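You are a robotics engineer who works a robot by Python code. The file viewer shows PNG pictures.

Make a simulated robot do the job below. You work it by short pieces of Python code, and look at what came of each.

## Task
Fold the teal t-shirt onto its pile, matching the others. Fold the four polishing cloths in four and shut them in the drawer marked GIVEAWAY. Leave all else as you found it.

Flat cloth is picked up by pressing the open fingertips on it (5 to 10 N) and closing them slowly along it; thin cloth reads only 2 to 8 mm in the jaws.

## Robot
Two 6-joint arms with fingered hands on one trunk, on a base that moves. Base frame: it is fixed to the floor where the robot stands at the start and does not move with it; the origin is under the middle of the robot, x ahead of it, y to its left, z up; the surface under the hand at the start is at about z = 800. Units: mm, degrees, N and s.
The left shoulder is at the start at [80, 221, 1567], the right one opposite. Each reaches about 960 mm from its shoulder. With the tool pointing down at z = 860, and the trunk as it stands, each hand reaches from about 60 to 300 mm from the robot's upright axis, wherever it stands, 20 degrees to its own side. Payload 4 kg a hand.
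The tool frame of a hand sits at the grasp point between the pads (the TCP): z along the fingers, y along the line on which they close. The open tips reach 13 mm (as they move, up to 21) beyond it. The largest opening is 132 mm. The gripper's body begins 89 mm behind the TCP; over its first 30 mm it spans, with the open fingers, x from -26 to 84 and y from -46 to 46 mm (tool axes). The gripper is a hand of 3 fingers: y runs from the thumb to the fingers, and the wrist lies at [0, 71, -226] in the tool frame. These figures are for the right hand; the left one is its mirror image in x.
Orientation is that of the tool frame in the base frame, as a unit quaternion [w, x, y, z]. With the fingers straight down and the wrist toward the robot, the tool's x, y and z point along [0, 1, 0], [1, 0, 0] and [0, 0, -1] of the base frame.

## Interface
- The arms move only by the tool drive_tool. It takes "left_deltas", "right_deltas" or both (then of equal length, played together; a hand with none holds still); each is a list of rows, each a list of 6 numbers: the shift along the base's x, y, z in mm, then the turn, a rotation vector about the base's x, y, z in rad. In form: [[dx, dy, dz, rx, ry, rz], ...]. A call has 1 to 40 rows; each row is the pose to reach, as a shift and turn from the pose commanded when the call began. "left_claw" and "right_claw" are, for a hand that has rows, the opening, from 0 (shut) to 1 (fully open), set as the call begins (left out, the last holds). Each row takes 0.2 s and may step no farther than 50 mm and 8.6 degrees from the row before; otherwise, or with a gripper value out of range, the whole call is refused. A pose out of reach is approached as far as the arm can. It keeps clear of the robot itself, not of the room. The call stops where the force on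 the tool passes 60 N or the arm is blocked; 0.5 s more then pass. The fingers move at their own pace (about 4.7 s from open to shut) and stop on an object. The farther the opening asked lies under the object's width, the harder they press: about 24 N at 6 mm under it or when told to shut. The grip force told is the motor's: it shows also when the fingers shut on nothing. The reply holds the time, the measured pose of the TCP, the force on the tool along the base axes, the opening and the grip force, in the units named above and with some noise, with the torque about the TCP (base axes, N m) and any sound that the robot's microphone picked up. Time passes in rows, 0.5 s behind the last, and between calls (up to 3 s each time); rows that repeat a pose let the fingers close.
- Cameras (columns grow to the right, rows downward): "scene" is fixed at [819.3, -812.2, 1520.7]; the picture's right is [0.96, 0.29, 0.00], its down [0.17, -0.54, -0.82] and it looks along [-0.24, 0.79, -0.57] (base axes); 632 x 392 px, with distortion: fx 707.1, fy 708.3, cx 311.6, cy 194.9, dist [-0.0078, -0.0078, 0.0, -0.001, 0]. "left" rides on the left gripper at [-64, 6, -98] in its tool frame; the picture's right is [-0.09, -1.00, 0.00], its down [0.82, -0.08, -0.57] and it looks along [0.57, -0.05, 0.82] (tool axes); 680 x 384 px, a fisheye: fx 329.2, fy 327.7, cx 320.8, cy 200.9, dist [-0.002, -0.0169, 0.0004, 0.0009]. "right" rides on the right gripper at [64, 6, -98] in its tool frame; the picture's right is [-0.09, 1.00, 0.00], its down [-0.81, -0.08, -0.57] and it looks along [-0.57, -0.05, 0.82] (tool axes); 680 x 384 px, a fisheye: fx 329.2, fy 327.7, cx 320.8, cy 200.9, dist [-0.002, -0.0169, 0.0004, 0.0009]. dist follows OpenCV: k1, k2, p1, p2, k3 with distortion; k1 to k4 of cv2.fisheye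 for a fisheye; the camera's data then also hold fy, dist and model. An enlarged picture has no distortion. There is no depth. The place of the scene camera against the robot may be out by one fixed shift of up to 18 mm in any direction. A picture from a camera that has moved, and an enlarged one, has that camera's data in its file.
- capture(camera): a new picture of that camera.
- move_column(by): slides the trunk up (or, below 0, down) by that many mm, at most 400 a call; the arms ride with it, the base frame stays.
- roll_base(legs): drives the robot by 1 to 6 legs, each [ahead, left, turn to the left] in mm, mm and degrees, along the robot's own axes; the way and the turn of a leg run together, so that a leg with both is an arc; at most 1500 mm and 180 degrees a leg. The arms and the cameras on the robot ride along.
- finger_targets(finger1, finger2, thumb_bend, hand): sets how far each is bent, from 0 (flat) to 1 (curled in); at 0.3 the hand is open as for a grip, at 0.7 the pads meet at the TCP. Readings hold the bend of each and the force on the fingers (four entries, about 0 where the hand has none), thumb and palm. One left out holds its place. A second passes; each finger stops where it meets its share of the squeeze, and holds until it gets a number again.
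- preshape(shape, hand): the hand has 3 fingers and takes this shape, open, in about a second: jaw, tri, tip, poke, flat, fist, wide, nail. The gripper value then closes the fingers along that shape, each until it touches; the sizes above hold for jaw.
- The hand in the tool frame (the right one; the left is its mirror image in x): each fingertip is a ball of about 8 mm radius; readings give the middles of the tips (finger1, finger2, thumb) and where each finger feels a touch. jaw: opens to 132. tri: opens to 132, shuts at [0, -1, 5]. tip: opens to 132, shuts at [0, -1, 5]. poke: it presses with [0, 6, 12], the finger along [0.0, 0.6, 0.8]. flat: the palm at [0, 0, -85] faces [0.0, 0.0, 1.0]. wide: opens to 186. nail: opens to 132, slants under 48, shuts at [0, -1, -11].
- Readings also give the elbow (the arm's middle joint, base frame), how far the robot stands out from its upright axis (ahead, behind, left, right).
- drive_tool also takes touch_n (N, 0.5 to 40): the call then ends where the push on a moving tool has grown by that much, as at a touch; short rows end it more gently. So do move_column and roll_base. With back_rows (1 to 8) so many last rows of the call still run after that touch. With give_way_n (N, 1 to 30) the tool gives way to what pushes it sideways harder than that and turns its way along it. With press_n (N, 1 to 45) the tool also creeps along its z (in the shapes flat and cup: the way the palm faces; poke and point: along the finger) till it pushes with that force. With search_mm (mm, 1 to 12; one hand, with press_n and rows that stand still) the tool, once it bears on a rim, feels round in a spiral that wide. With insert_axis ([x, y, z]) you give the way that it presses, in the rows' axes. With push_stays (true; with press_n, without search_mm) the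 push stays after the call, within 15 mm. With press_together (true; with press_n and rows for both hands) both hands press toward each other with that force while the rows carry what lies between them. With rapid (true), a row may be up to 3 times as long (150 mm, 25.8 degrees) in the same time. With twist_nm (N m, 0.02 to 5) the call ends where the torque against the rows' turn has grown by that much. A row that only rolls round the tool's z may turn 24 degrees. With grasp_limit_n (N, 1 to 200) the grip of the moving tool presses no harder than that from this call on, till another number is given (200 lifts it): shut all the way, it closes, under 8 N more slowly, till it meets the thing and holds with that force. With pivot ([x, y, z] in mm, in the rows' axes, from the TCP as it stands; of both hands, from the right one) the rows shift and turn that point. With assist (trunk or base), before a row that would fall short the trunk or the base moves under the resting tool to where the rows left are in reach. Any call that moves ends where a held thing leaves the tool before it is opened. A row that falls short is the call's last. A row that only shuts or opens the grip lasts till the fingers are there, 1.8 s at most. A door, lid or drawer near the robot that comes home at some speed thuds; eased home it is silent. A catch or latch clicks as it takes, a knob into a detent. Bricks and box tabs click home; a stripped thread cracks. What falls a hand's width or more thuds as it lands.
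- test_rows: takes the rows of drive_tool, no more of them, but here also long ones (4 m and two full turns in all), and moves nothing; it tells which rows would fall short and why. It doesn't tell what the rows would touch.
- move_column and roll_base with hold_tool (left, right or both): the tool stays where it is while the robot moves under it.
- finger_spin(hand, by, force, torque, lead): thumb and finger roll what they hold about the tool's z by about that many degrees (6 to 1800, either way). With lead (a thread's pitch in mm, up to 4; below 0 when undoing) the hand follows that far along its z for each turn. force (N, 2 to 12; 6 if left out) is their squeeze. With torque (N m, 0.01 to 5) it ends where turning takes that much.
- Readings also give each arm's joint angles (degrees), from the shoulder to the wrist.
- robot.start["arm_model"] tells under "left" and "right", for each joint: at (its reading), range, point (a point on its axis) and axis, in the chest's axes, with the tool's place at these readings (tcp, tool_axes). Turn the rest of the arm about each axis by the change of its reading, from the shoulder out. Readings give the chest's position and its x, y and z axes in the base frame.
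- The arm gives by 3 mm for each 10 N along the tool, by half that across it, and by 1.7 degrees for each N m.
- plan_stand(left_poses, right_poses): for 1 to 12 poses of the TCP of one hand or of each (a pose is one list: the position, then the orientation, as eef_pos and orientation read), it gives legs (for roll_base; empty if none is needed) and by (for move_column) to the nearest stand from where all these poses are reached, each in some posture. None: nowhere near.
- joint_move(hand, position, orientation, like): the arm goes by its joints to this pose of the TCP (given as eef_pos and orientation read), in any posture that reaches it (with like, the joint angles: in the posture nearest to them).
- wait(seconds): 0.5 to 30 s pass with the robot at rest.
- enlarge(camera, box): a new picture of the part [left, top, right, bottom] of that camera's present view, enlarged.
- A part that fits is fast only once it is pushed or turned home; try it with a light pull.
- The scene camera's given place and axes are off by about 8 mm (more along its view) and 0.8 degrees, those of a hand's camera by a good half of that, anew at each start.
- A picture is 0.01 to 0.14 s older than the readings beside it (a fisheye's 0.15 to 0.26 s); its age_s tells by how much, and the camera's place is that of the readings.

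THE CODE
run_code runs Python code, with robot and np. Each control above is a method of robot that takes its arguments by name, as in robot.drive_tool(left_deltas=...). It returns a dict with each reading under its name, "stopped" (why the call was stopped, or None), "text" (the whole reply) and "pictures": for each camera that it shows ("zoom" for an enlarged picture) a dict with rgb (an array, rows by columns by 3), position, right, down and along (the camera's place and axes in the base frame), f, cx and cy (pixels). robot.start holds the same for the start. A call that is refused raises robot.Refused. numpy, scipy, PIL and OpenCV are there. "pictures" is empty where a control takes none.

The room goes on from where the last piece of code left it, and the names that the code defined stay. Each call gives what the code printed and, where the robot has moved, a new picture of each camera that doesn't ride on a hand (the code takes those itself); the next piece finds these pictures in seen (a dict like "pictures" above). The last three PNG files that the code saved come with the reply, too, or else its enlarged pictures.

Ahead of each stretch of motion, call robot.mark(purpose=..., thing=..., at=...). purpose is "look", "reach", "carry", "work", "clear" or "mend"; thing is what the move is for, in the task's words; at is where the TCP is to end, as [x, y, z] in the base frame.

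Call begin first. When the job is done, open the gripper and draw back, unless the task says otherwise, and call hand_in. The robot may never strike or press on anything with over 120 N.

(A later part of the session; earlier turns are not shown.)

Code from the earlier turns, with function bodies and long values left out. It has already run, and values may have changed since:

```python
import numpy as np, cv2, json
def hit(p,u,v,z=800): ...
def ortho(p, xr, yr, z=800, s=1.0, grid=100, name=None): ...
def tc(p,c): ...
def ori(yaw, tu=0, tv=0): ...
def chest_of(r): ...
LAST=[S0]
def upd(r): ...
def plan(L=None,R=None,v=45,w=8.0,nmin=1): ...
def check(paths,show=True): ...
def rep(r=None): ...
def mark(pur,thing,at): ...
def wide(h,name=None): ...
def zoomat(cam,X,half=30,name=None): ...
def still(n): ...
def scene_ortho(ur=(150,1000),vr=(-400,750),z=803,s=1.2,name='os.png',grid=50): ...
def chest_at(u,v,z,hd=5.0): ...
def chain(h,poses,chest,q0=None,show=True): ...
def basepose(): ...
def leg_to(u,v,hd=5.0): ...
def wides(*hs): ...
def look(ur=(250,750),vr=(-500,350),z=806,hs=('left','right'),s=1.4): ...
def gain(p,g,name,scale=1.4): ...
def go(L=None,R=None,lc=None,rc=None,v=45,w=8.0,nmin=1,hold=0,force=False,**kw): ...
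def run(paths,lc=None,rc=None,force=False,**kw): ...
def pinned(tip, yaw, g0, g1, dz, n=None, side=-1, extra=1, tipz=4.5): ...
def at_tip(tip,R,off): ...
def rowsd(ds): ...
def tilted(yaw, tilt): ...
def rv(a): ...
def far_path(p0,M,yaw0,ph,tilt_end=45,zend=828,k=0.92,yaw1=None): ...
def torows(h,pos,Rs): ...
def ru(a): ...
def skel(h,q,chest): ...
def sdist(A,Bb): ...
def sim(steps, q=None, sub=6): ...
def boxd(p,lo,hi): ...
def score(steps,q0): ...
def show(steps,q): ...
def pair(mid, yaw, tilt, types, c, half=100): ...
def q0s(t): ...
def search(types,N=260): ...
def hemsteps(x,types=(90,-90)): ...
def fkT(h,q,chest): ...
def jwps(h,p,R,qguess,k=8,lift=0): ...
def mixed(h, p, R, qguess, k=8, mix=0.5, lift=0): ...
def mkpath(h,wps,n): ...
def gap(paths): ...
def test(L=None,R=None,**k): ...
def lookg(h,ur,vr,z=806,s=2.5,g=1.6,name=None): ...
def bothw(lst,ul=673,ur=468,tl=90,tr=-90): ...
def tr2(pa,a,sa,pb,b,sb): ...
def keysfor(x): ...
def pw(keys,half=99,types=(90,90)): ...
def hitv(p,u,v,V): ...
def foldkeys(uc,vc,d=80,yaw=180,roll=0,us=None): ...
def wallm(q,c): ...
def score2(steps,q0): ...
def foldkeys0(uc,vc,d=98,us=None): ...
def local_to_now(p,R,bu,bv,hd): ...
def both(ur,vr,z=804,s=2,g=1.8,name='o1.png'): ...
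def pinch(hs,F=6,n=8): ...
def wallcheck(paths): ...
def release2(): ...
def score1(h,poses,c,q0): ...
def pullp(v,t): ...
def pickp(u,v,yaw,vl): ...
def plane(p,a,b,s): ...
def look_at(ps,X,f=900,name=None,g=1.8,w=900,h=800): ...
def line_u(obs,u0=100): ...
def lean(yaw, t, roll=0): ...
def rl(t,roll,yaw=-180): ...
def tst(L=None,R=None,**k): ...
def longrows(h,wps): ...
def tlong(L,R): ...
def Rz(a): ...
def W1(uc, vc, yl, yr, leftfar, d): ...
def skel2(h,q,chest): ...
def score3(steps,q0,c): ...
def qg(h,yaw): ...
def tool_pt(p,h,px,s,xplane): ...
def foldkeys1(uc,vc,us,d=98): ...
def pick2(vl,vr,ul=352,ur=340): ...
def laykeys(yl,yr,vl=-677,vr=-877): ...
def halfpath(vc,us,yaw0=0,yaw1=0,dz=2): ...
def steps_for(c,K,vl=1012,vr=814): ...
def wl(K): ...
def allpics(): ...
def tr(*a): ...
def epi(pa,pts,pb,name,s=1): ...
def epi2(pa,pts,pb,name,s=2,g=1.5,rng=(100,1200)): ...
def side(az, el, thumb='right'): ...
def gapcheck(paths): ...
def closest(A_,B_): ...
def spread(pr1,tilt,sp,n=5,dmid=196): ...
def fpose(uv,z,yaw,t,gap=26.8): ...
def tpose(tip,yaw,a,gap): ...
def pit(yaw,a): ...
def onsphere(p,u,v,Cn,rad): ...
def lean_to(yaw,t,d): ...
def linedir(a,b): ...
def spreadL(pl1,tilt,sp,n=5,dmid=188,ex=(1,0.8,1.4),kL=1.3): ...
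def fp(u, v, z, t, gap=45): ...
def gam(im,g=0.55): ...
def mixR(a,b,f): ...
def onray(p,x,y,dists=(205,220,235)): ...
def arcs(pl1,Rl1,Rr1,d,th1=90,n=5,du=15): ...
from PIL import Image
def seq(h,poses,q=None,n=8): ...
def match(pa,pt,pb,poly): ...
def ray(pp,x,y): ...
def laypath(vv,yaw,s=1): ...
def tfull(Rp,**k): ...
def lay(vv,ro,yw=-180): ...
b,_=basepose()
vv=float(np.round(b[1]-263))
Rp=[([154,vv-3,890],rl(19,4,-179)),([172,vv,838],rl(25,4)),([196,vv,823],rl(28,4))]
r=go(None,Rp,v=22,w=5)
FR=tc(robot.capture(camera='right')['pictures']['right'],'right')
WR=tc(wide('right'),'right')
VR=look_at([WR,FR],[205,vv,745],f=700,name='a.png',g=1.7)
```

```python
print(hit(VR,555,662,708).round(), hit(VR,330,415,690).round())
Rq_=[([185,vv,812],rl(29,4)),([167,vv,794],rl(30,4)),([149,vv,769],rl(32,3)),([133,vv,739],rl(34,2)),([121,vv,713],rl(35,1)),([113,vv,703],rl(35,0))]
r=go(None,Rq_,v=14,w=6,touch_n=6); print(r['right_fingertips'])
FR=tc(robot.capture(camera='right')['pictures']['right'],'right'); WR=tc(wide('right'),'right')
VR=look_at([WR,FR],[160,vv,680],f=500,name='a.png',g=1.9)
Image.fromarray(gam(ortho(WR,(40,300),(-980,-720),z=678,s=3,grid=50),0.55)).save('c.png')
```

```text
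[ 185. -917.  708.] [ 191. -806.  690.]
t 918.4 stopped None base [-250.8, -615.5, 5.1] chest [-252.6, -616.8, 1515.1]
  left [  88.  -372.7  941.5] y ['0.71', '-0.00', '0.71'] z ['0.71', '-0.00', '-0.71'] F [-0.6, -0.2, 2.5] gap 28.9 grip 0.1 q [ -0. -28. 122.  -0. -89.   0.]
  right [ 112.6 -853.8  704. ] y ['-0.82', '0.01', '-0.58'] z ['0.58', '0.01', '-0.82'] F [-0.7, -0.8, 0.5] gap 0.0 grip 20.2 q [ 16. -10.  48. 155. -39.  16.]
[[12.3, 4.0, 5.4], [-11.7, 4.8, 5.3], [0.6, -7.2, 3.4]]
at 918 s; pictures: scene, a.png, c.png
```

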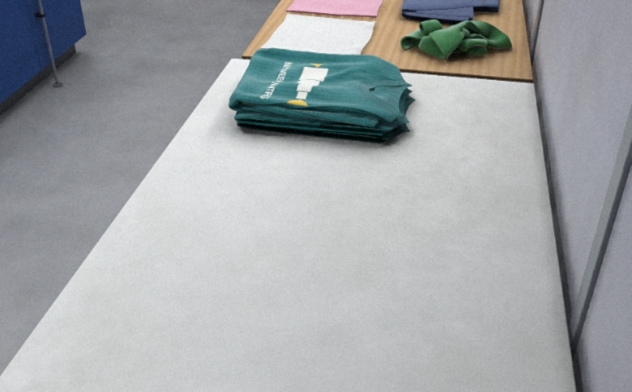

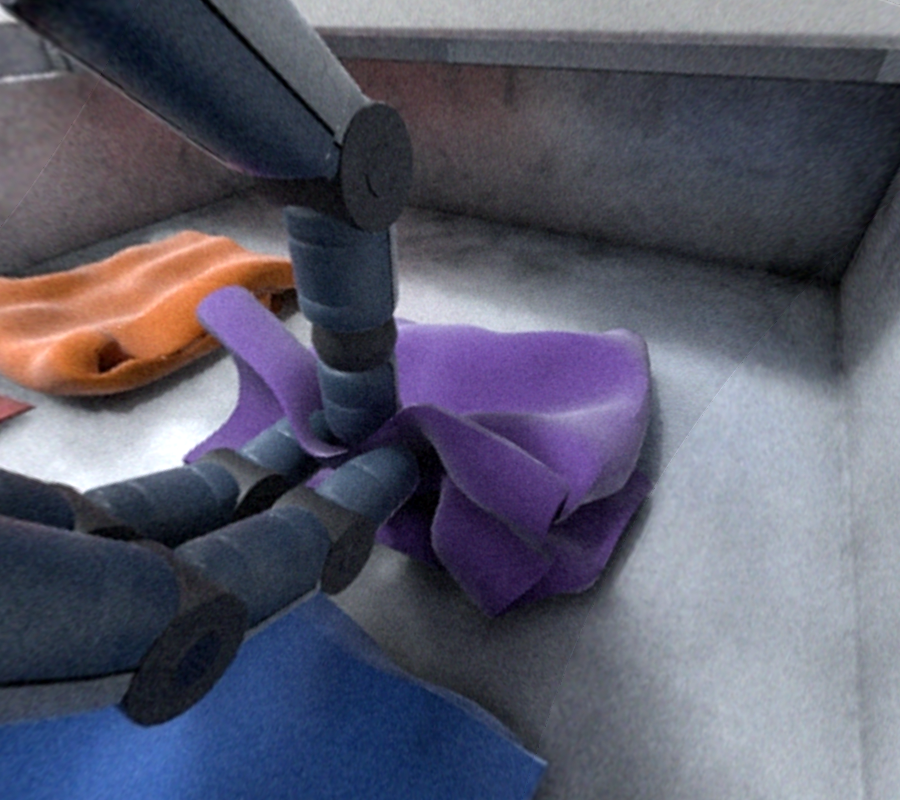

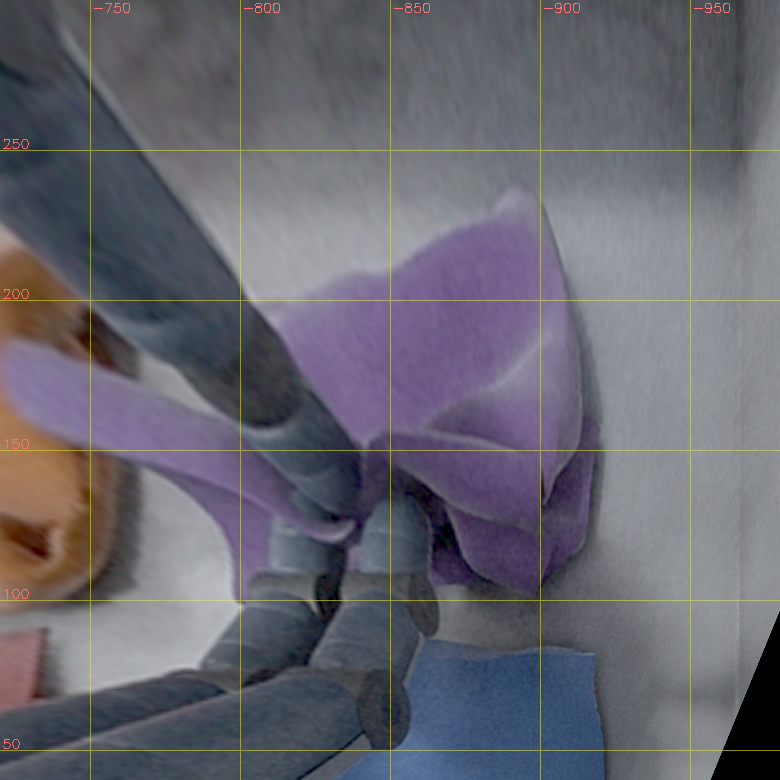

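```python
for v1,ro in [(-845,10),(-838,10),(-830,10),(-845,8)]:
    Rp=[([128,-850,760],rl(32,3)),([150,v1,822],rl(29,ro*.7)),([176,v1,830],rl(29,ro)),([197,v1,824],rl(30,ro)),([195,v1,802],rl(30,ro)),([189,v1,786],rl(30,ro)),([168,v1,762],rl(31,ro*.8)),([143,v1,735],rl(32,ro*.5)),([118,v1,713],rl(32,ro*.2)),([92,v1,707],rl(30,0)),([84,v1,711],rl(14,0)),([48,v1,716],rl(5,0))]
    print(v1,ro,tfull(Rp,v=30,w=7))
```

```text
-845 10 ('every row is in reach', np.float64(15.0), np.float64(-8.0), np.float64(147.0))
-838 10 ('every row is in reach', np.float64(15.0), np.float64(-6.0), np.float64(153.0))
-830 10 ("right hand would fall short: row 18, 19, 20 (row 18: the arm can't take that pose from this posture; short by 10.0 mm and 4.0 degrees; another posture", np.float64(15.0), np.float64(-4.0), np.float64(161.0))
-845 8 ('every row is in reach', np.float64(15.0), np.float64(-8.0), np.float64(147.0))
at 918 s; pictures: scene
```

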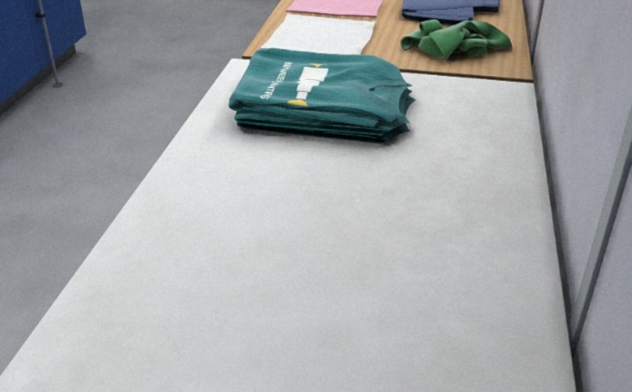

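```python
vv=-847; ro=10
mark('mend','purple polishing cloth',[92,vv,707])
Rp=[([122,-852,760],rl(32,3)),([146,vv,824],rl(29,7)),([174,vv,830],rl(29,ro)),([196,vv,820],rl(30,ro))]
r=go(None,Rp,v=20,w=5); print(r['right_fingertips'])
FR=tc(robot.capture(camera='right')['pictures']['right'],'right'); WR=tc(wide('right'),'right')
VR=look_at([WR,FR],[200,vv,745],f=700,name='a.png',g=1.7)
z=tc(zoomat('right',[195,-860,700],half=110),'right'); Image.fromarray(gam(z['rgb'],0.55)).resize((1000,1000),Image.LANCZOS).save('b.png'); ZR=z
```

```text
t 921.5 stopped None base [-250.8, -615.5, 5.1] chest [-252.3, -616.8, 1515.1]
  left [  88.2 -372.7  941.5] y ['0.71', '-0.00', '0.71'] z ['0.71', '-0.00', '-0.71'] F [-0.6, -0.2, 2.1] gap 28.9 grip 0.1 q [ -0. -28. 122.  -0. -89.   0.]
  right [ 196.8 -847.2  819.3] y ['-0.87', '0.08', '-0.49'] z ['0.50', '0.15', '-0.86'] F [-1.6, -0.9, 0.3] gap 0.0 grip 20.5 q [ 14. -13.  81.  94. -17.  90.]
[[12.3, 4.0, 5.4], [-11.7, 4.8, 5.3], [0.6, -7.2, 3.4]]
at 922 s; pictures: scene, a.png, b.png
```

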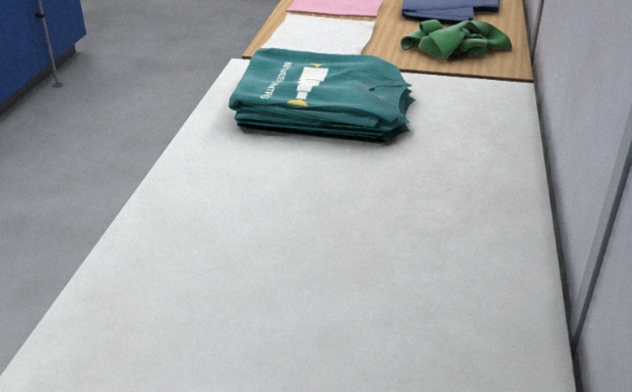

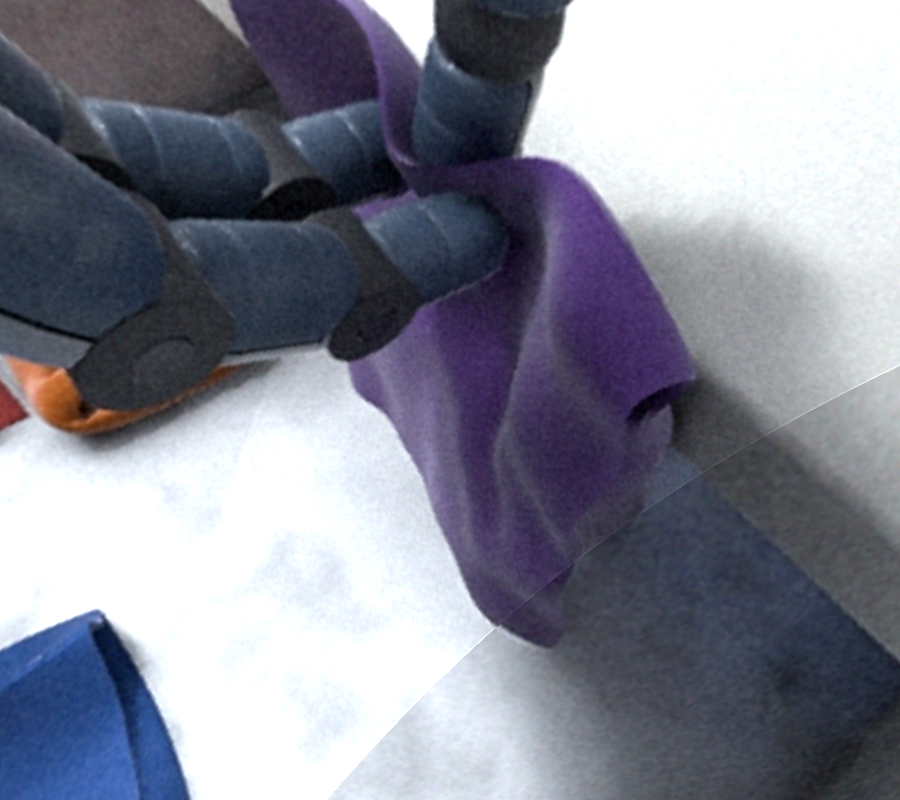

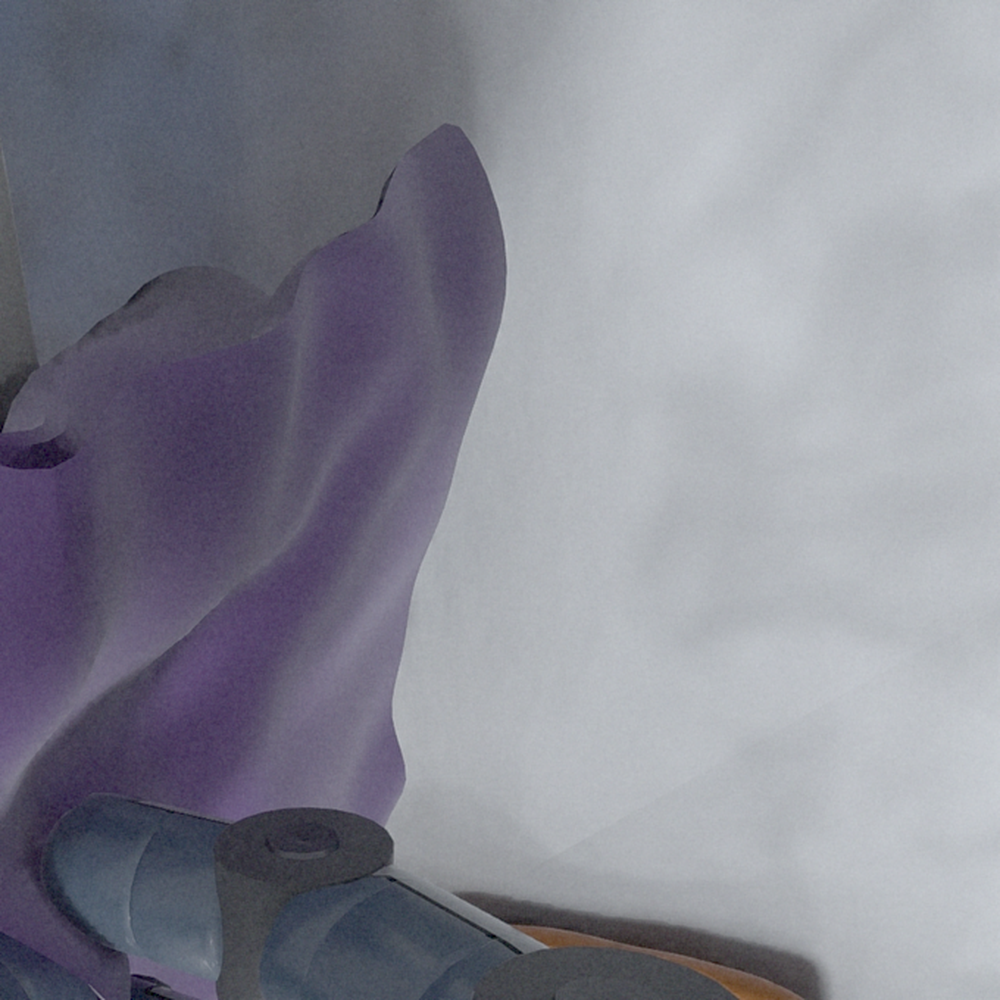

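```python
print(hit(ZR,445*.68,125*.68,698).round(), hit(ZR,405*.68,775*.68,695).round())
Rp=[([195,vv,802],rl(30,ro)),([188,vv,787],rl(30,ro)),([168,vv,769],rl(31,9)),([146,vv,752],rl(31,7))]
r=go(None,Rp,v=13,w=5); print(r['right_fingertips'])
FR=tc(robot.capture(camera='right')['pictures']['right'],'right'); WR=tc(wide('right'),'right')
VR=look_at([WR,FR],[175,vv,700],f=700,name='a.png',g=1.8)
Image.fromarray(gam(ortho(WR,(40,300),(-980,-720),z=675,s=3,grid=50),0.55)).save('c.png')
```

```text
[ 193. -902.  698.] [ 195. -798.  695.]
t 924.2 stopped None base [-250.8, -615.5, 5.1] chest [-252.6, -616.8, 1515.1]
  left [  88.  -372.7  941.5] y ['0.71', '-0.00', '0.71'] z ['0.71', '-0.00', '-0.71'] F [-0.5, 0.0, 2.1] gap 28.9 grip 0.0 q [ -0. -28. 122.  -0. -89.   0.]
  right [ 145.5 -846.6  752.3] y ['-0.86', '0.07', '-0.51'] z ['0.51', '0.11', '-0.85'] F [-0.6, -1.3, 0.3] gap 0.0 grip 20.1 q [ 15. -14.  67. 134. -23.  46.]
[[12.3, 4.0, 5.4], [-11.7, 4.8, 5.3], [0.6, -7.2, 3.4]]
at 924 s; pictures: scene, a.png, c.png
```

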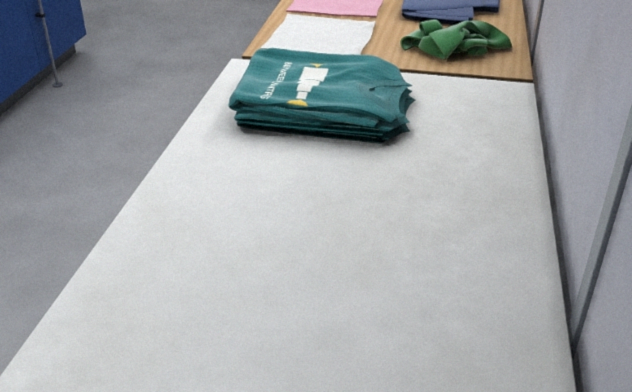

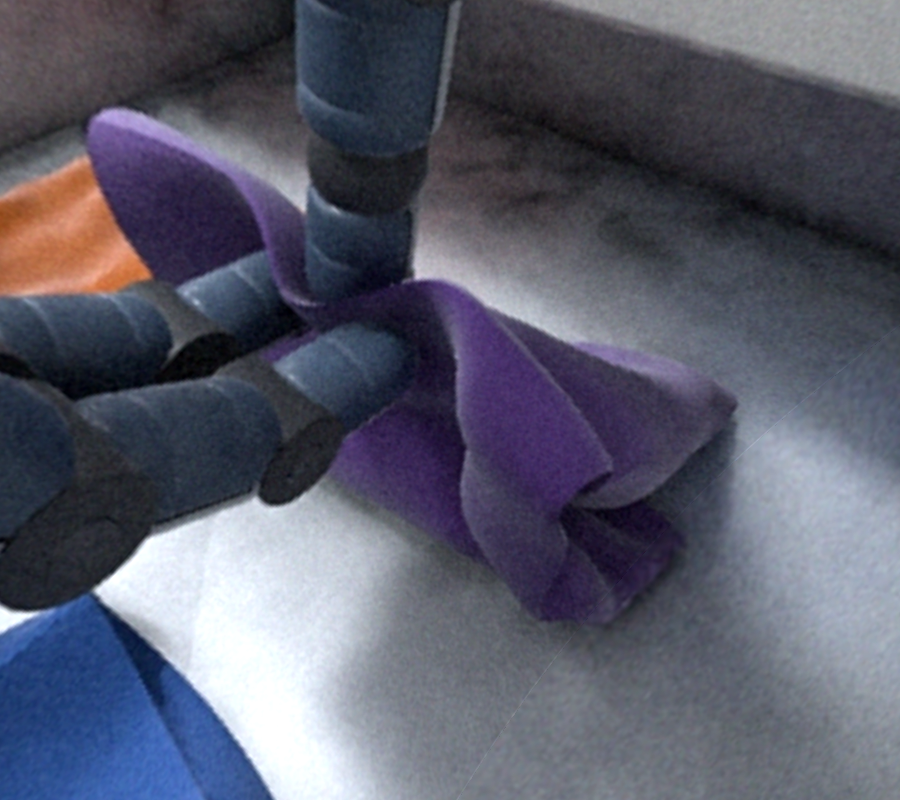

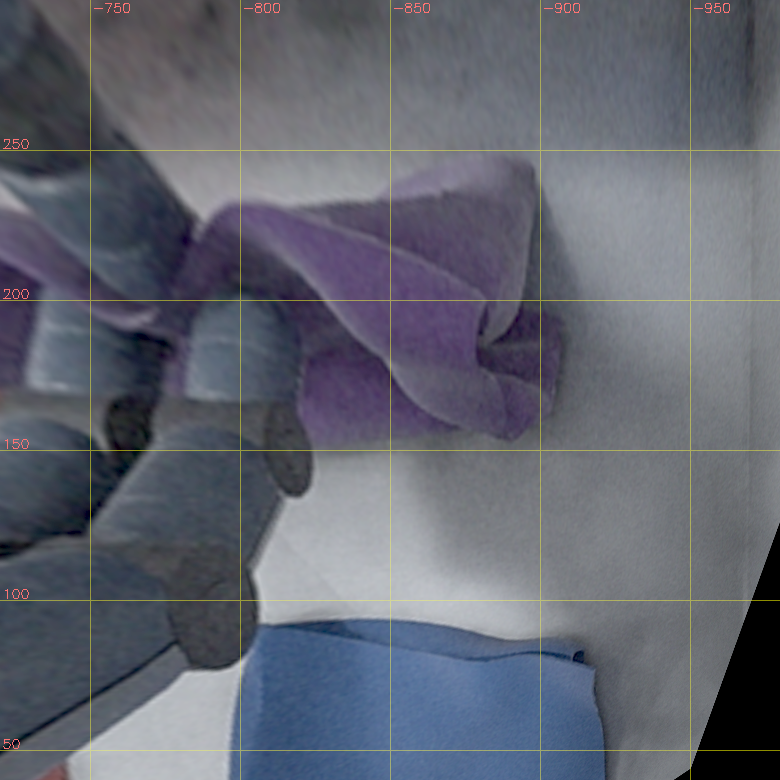

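```python
Rp=[([120,vv,738],rl(31,4)),([96,vv,723],rl(30,1)),([76,vv,713],rl(28,0))]
r=go(None,Rp,v=13,w=5); print(r['right_fingertips'])
FR=tc(robot.capture(camera='right')['pictures']['right'],'right'); WR=tc(wide('right'),'right')
VR=look_at([WR,FR],[135,vv,685],f=600,name='a.png',g=1.8)
Image.fromarray(gam(ortho(WR,(20,280),(-980,-720),z=678,s=3,grid=50),0.55)).save('c.png')
```

```text
t 926.4 stopped None base [-250.8, -615.5, 5.1] chest [-252.7, -616.8, 1515.1]
  left [  87.9 -372.6  941.6] y ['0.71', '-0.00', '0.71'] z ['0.71', '-0.00', '-0.71'] F [-0.2, 0.2, 2.4] gap 28.9 grip 0.1 q [ -0. -28. 122.  -0. -89.   0.]
  right [  75.8 -847.2  712.8] y ['-0.88', '-0.00', '-0.47'] z ['0.47', '-0.00', '-0.88'] F [-0.2, -0.6, 0.6] gap 0.0 grip 20.0 q [ 15. -18.  63. 148. -26.  24.]
[[12.3, 4.0, 5.4], [-11.7, 4.8, 5.3], [0.6, -7.2, 3.4]]
at 927 s; pictures: scene, a.png, c.png
```

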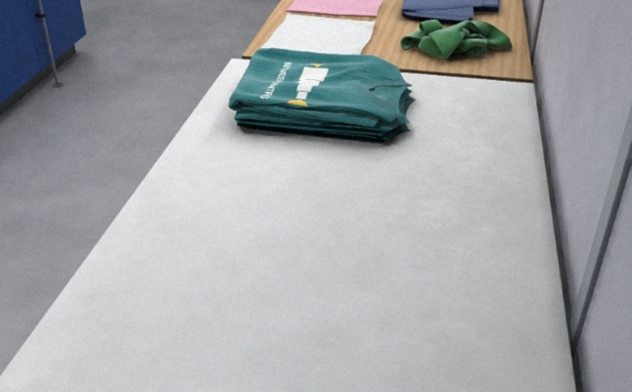

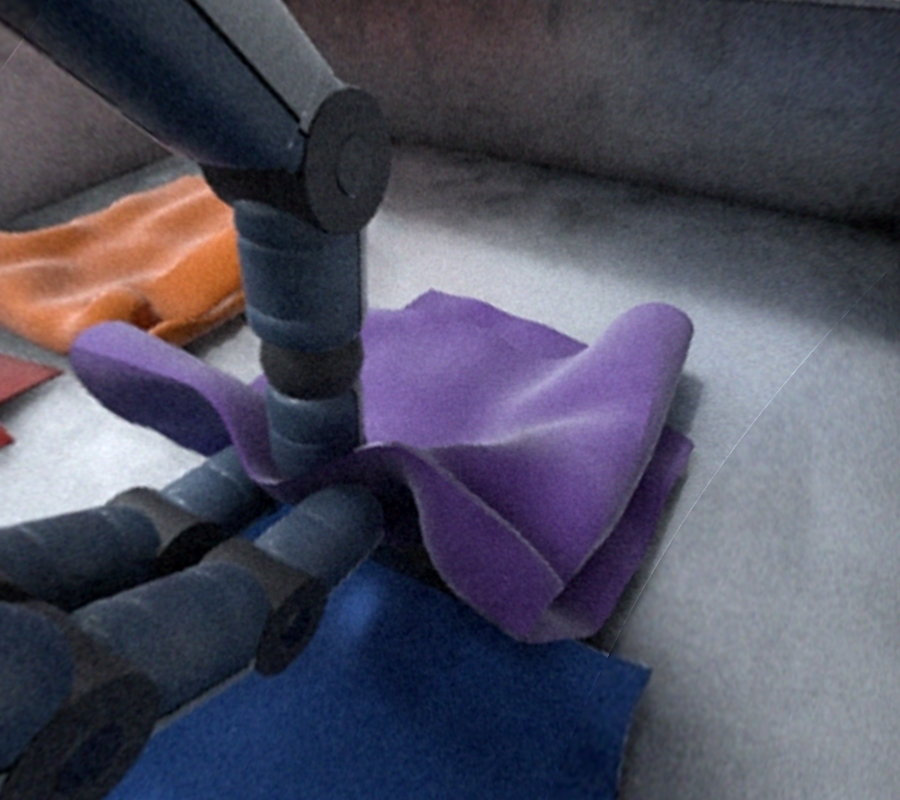

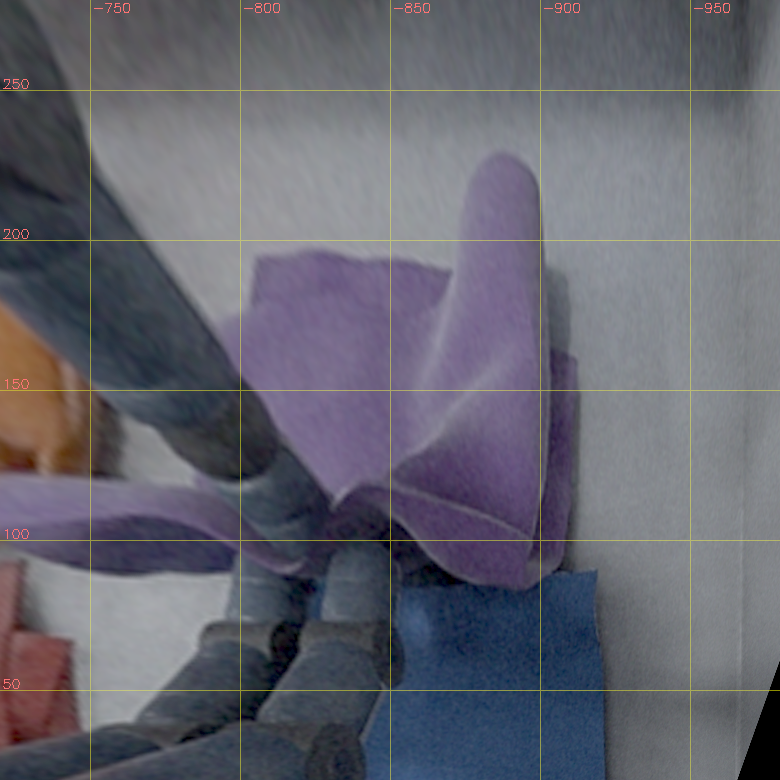

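```python
mark('clear','purple polishing cloth',[80,vv,810])
Rr=[([75,vv,714],rl(24,0),2.5),([68,vv-2,716],rl(14,0),5),([53,vv-3,717],rl(8,0),7),([38,vv-3,721],rl(5,0),9),([40,vv-3,750],rl(8,0),11),([80,vv-3,812],rl(14,0),14)]
print(tfull(Rr,v=25,w=6,nmin=14))
r=go(None,Rr,rc=0.22,v=25,w=6,nmin=14)
FR=tc(robot.capture(camera='right')['pictures']['right'],'right'); WR=tc(wide('right'),'right')
VR=look_at([WR,FR],[125,vv,680],f=900,name='a.png',g=1.8)
Image.fromarray(gam(ortho(WR,(-60,260),(-980,-700),z=678,s=3,grid=50),0.55)).save('c.png')
```

```text
('every row is in reach', np.float64(14.0), np.float64(-9.0), np.float64(147.0))
t 931.1 stopped None base [-250.8, -615.5, 5.1] chest [-252.9, -616.7, 1515.1]
  left [  87.8 -372.6  941.6] y ['0.71', '-0.00', '0.71'] z ['0.71', '-0.00', '-0.71'] F [-0.3, 0.2, 2.0] gap 28.9 grip 0.1 q [ -0. -28. 122.  -0. -89.   0.]
  right [  80.8 -850.   811.5] y ['-0.97', '-0.00', '-0.24'] z ['0.24', '-0.00', '-0.97'] F [-0.5, -0.3, 0.2] gap 30.0 grip 0.0 q [ 12. -25.  96.  28. -20. 146.]
at 931 s; pictures: scene, a.png, c.png
```

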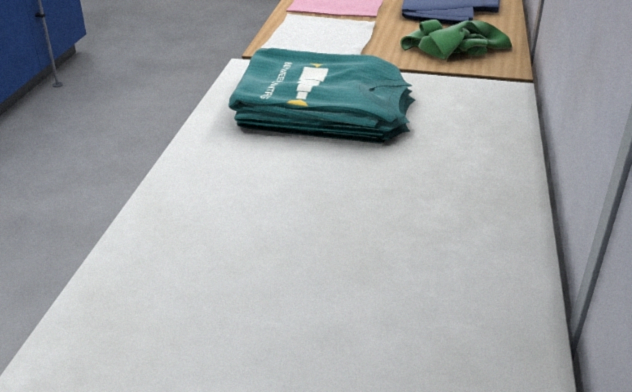

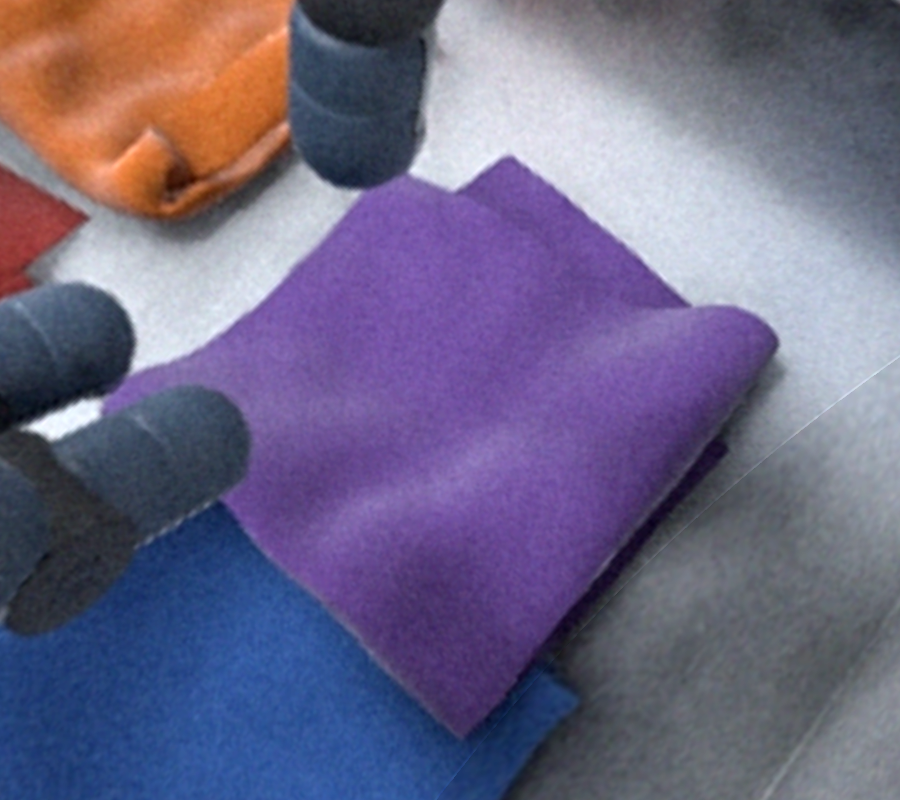

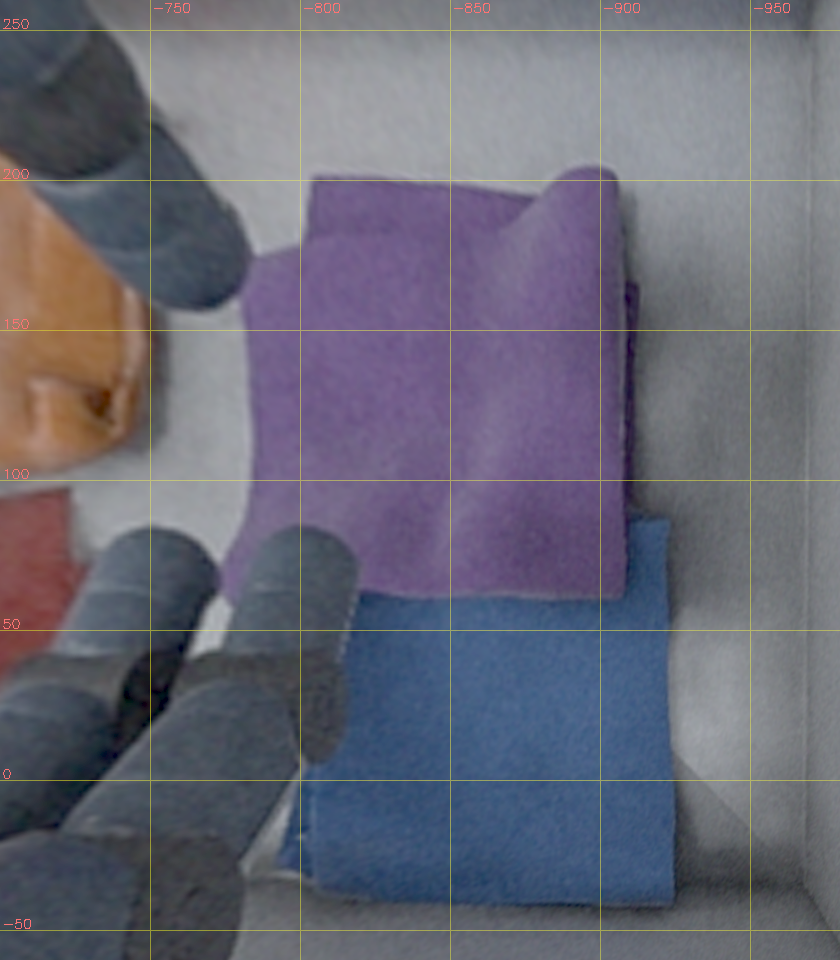

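```python
Image.fromarray(gam(ortho(WR,(-70,300),(-990,-570),z=678,s=2.4,grid=50),0.55)).save('c.png')
z=tc(zoomat('right',[165,-690,680],half=70),'right'); look_at([z],[165,-690,680],f=1900,name='a.png',g=1.8,w=1100,h=700)
z2=tc(zoomat('right',[125,-850,680],half=130),'right'); look_at([z2],[125,-850,680],f=1100,name='b.png',g=2.0,w=1100,h=900);
```

```text
at 931 s; pictures: c.png, a.png, b.png
```

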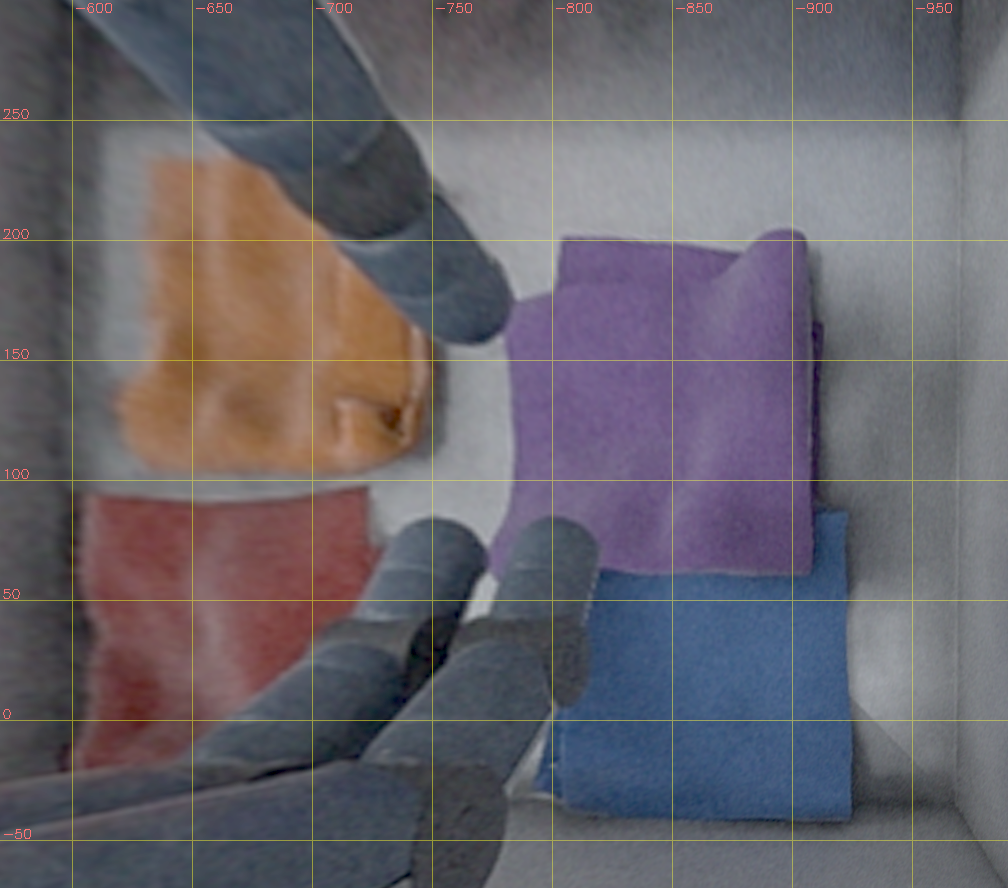

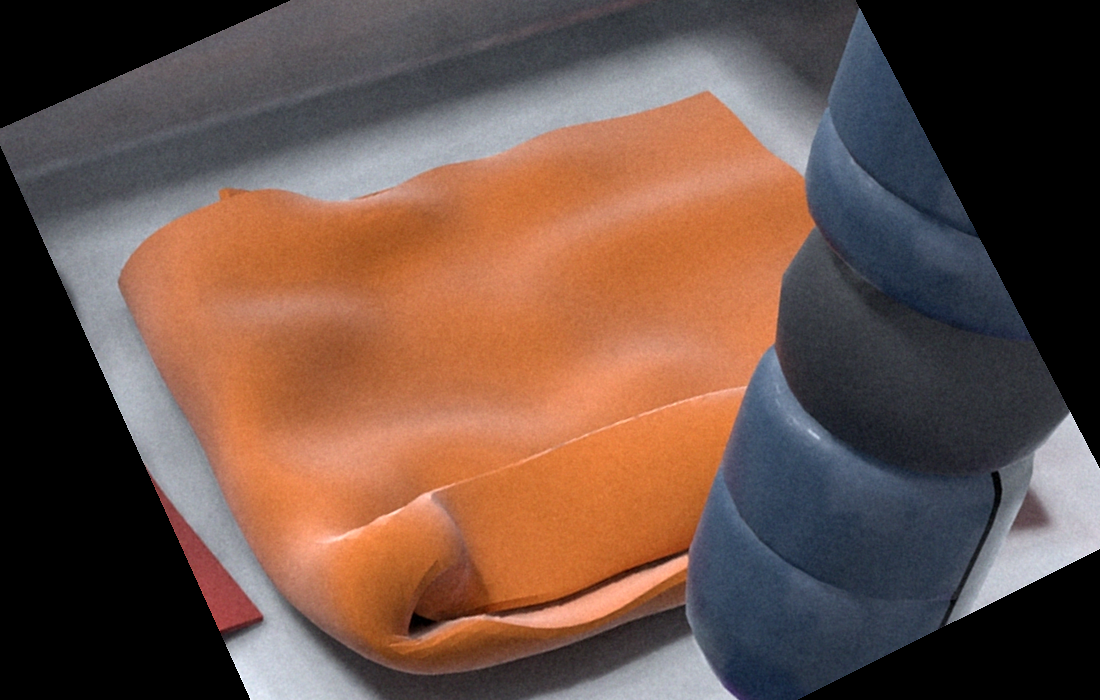

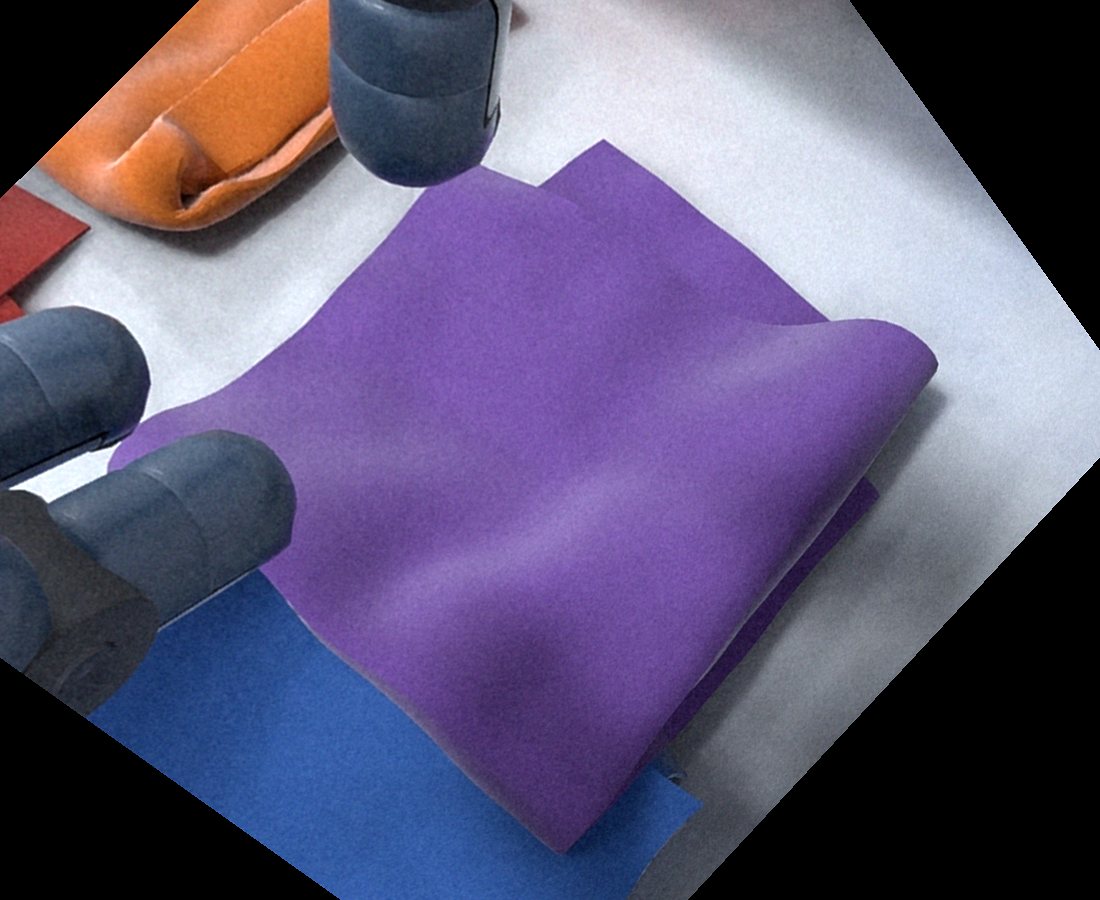

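```python
for vp,yawE,t0 in [(-770,0,15),(-740,0,20),(-740,0,30),(-715,0,30),(-740,-90,12),(-715,-90,15),(-720,-60,20)]:
    Rp=[([30,-825,835],ori(-180+(180+yawE)*0.3,8)),([-45,(vp-825)/2,838],ori(-180+(180+yawE)*0.65,8)),([-108,vp,810],ori(yawE*1.0-8*(yawE==0),t0-4)),([-110,vp,746],ori(yawE,t0)),([-40,vp,744],ori(yawE,t0+8)),([80,vp,742],ori(yawE,38)),([200,vp,742],ori(yawE,45 if yawE==0 else 35))]
    try:
        print(vp,yawE,t0,tfull(Rp,v=45,w=8.3)); rows,paths=plan(None,Rp,45,8.3); check(paths); print(wallcheck(paths))
    except Exception as e: print(vp,yawE,t0,e)
```

```text
-770 0 15 ('right hand would fall short: row 4, 5, 6, 7, 8, 9, 10, 11, 12, 13, 14, 15, 16, 17, 18, 19, 20, 21, 22, 23, 24, 25, 26, 27, 28, 29, 30, 31, 32, 33 (row', np.float64(21.0), np.float64(-22.0), np.float64(141.0))
right n 39 max err 0 min margin 12 q min [ -19.  -32.   63.   -1. -103.    8.] max [ 21.  -0. 108.  48. -22. 141.] end [ -8.  -0.  63.  -1. -58.   8.]
171
-740 0 20 ('right hand would fall short: row 4, 5, 6, 7, 8, 9, 10, 11, 12, 13, 14, 15, 16, 17, 18, 19, 20, 21, 22, 23, 24, 25, 26, 27, 28, 29, 30, 31, 32 (row 4: ', np.float64(21.0), np.float64(-22.0), np.float64(140.0))
right n 39 max err 0 min margin 17 q min [-34. -34.  62.  -1. -98.  13.] max [ 21.   0. 109.  48. -22. 140.] end [-13.   0.  62.  -1. -58.  13.]
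138
-740 0 30 ('right hand would fall short: row 4, 5, 6, 7, 8, 9, 10, 11, 12, 13, 14, 15, 16, 17, 18, 19, 20, 21, 22, 23, 24, 25, 26, 27, 28, 29, 30, 31 (row 4: the ', np.float64(21.0), np.float64(-22.0), np.float64(140.0))
right n 39 max err 0 min margin 18 q min [-48. -38.  62.  -1. -97.  13.] max [ 21.   0. 111.  48. -22. 140.] end [-13.   0.  62.  -1. -58.  13.]
95
-715 0 30 ('right hand would fall short: row 3, 4, 5, 6, 7, 8, 9, 10, 11, 12, 13, 14, 15, 16, 17, 18, 19, 20, 21, 22, 23, 24, 25, 26, 27, 28, 29, 30 (row 3: the a', np.float64(21.0), np.float64(-22.0), np.float64(140.0))
right n 39 max err 0 min margin 20 q min [-56. -36.  61.  -2. -95.  18.] max [ 21.   1. 110.  48. -22. 140.] end [-17.   1.  61.  -2. -58.  18.]
90
-740 -90 12 ("right hand would fall short: row 4, 5, 6, 7, 8, 9, 10, 11, 12, 13, 14, 15, 16, 17, 18, 19 (row 4: the arm would meet the robot's body; short by 16.0 m", np.float64(16.0), np.float64(-22.0), np.float64(142.0))
right n 26 max err 0 min margin 25 q min [ -2. -41.  59.  31. -66.  26.] max [ 16.  -1. 110.  71. -22. 142.] end [ -0.  -1.  59.  65. -45.  34.]
172
-715 -90 15 ("right hand would fall short: row 3, 4, 5, 6, 7, 8, 9, 10, 11, 12, 13, 14, 15, 16, 17 (row 3: the arm would meet the robot's body; short by 4.0 mm and ", np.float64(15.0), np.float64(-22.0), np.float64(141.0))
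right n 26 max err 0 min margin 25 q min [-25. -41.  59.  31. -57.  29.] max [ 15.  -1. 110.  73. -22. 141.] end [ -5.  -1.  59.  66. -41.  36.]
146
-720 -60 20 ("right hand would fall short: row 3, 4, 5, 6, 7, 8, 9, 10, 11, 12, 13, 14, 15, 16, 17, 18, 19, 20, 21, 22, 23 (row 3: the arm would meet the robot's bo", np.float64(18.0), np.float64(-22.0), np.float64(141.0))
right n 31 max err 0 min margin 27 q min [-23. -39.  60.  32. -73.  31.] max [ 18.   1. 110.  46. -22. 141.] end [ -5.   1.  60.  41. -54.  32.]
153
at 931 s; pictures: scene
```

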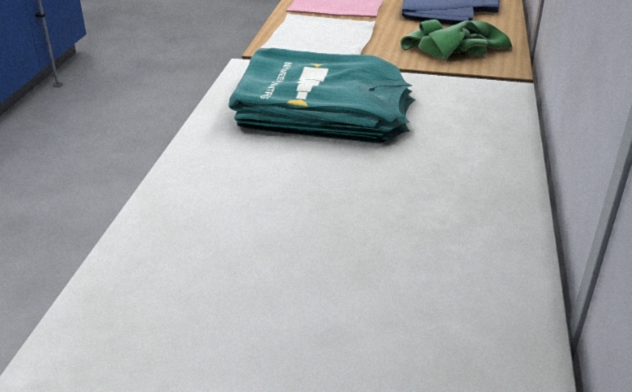

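```python
for vp,yawE,t0 in [(-745,0,20),(-730,0,25),(-720,-60,20),(-715,-90,15),(-725,-30,20)]:
    Y=lambda f:-180+(180+yawE)*f
    Rp=[([72,-790,835],ori(Y(.22),9)),([25,vp,845],ori(Y(.48),8)),([-50,vp+5,838],ori(Y(.76),10)),([-108,vp,808],ori(Y(.96),t0-4)),([-110,vp,746],ori(yawE,t0))]
    Rq2=[([-40,vp,744],ori(yawE,t0+8)),([80,vp,742],ori(yawE,38)),([200,vp,742],ori(yawE,45 if yawE==0 else 35))]
    try:
        print(vp,yawE,t0,tfull(Rp+Rq2,v=48,w=8.5)); rows,paths=plan(None,Rp+Rq2,48,8.5); check(paths); print(wallcheck(paths))
    except Exception as e: print(vp,yawE,t0,e)
```

```text
-745 0 20 ('every row is in reach', np.float64(11.0), np.float64(-22.0), np.float64(143.0))
right n 34 max err 0 min margin 18 q min [-32. -34.  63.  -1. -97.  13.] max [ 11.   0. 109.  43. -22. 143.] end [-12.   0.  63.  -1. -58.  13.]
141
-730 0 25 ('every row is in reach', np.float64(11.0), np.float64(-22.0), np.float64(142.0))
right n 35 max err 0 min margin 20 q min [-44. -35.  62.  -1. -95.  15.] max [ 11.   1. 109.  42. -22. 142.] end [-14.   1.  62.  -1. -58.  15.]
114
-720 -60 20 ('every row is in reach', np.float64(11.0), np.float64(-22.0), np.float64(145.0))
right n 29 max err 0 min margin 27 q min [-23. -39.  60.  29. -66.  31.] max [ 11.   1. 110.  44. -22. 145.] end [ -5.   1.  60.  41. -54.  32.]
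155
-715 -90 15 ('every row is in reach', np.float64(10.0), np.float64(-22.0), np.float64(146.0))
right n 25 max err 0 min margin 25 q min [-25. -41.  59.  23. -47.  29.] max [ 10.  -1. 110.  73. -22. 146.] end [ -5.  -1.  59.  66. -41.  36.]
147
-725 -30 20 ('every row is in reach', np.float64(11.0), np.float64(-22.0), np.float64(144.0))
right n 34 max err 0 min margin 28 q min [-28. -36.  61.  21. -83.  23.] max [ 11.   4. 109.  42. -22. 144.] end [ -8.   4.  61.  21. -64.  23.]
147
at 931 s; pictures: scene
```

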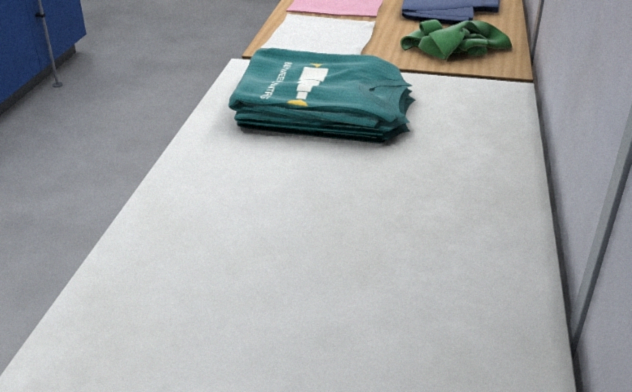

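```python
vp,yawE,t0=-745,0,20; Y=lambda f:-180+180*f
Rp=[([72,-790,835],ori(Y(.22),9)),([25,vp,845],ori(Y(.48),8)),([-50,vp+5,838],ori(Y(.76),10)),([-112,vp,808],ori(0,t0))]
rows,paths=plan(None,Rp,48,8.5); print(gapcheck(paths))
mark('reach','drawer marked GIVEAWAY',[-104,vp,746])
r=go(None,Rp,rc=0.04,v=48,w=8.5)
FR=tc(robot.capture(camera='right')['pictures']['right'],'right'); WR=tc(wide('right'),'right')
Image.fromarray(gam(WR['rgb'],0.6)).resize((1000,1000),Image.LANCZOS).save('a.png')
Image.fromarray(gam(ortho(WR,(-160,60),(-990,-570),z=772,s=2.4,grid=50),0.55)).save('c.png')
look_at([WR,FR],[110,-760,680],f=800,name='b.png',g=1.9,w=1200,h=700);
```

```text
220.76889104636388
t 936.3 stopped None base [-250.8, -615.5, 5.1] chest [-253.2, -617.2, 1515.1]
  left [  87.5 -372.8  941.8] y ['0.71', '-0.00', '0.71'] z ['0.71', '-0.00', '-0.71'] F [-0.3, 0.2, 1.8] gap 28.9 grip 0.0 q [ -0. -28. 122.  -0. -89.   0.]
  right [-112.  -745.6  808.1] y ['0.94', '-0.00', '0.34'] z ['0.34', '0.00', '-0.94'] F [-0.6, 0.0, 0.5] gap 5.2 grip 0.1 q [-33. -36. 107.  11. -88.  31.]
at 936 s; pictures: scene, a.png, c.png, b.png
```

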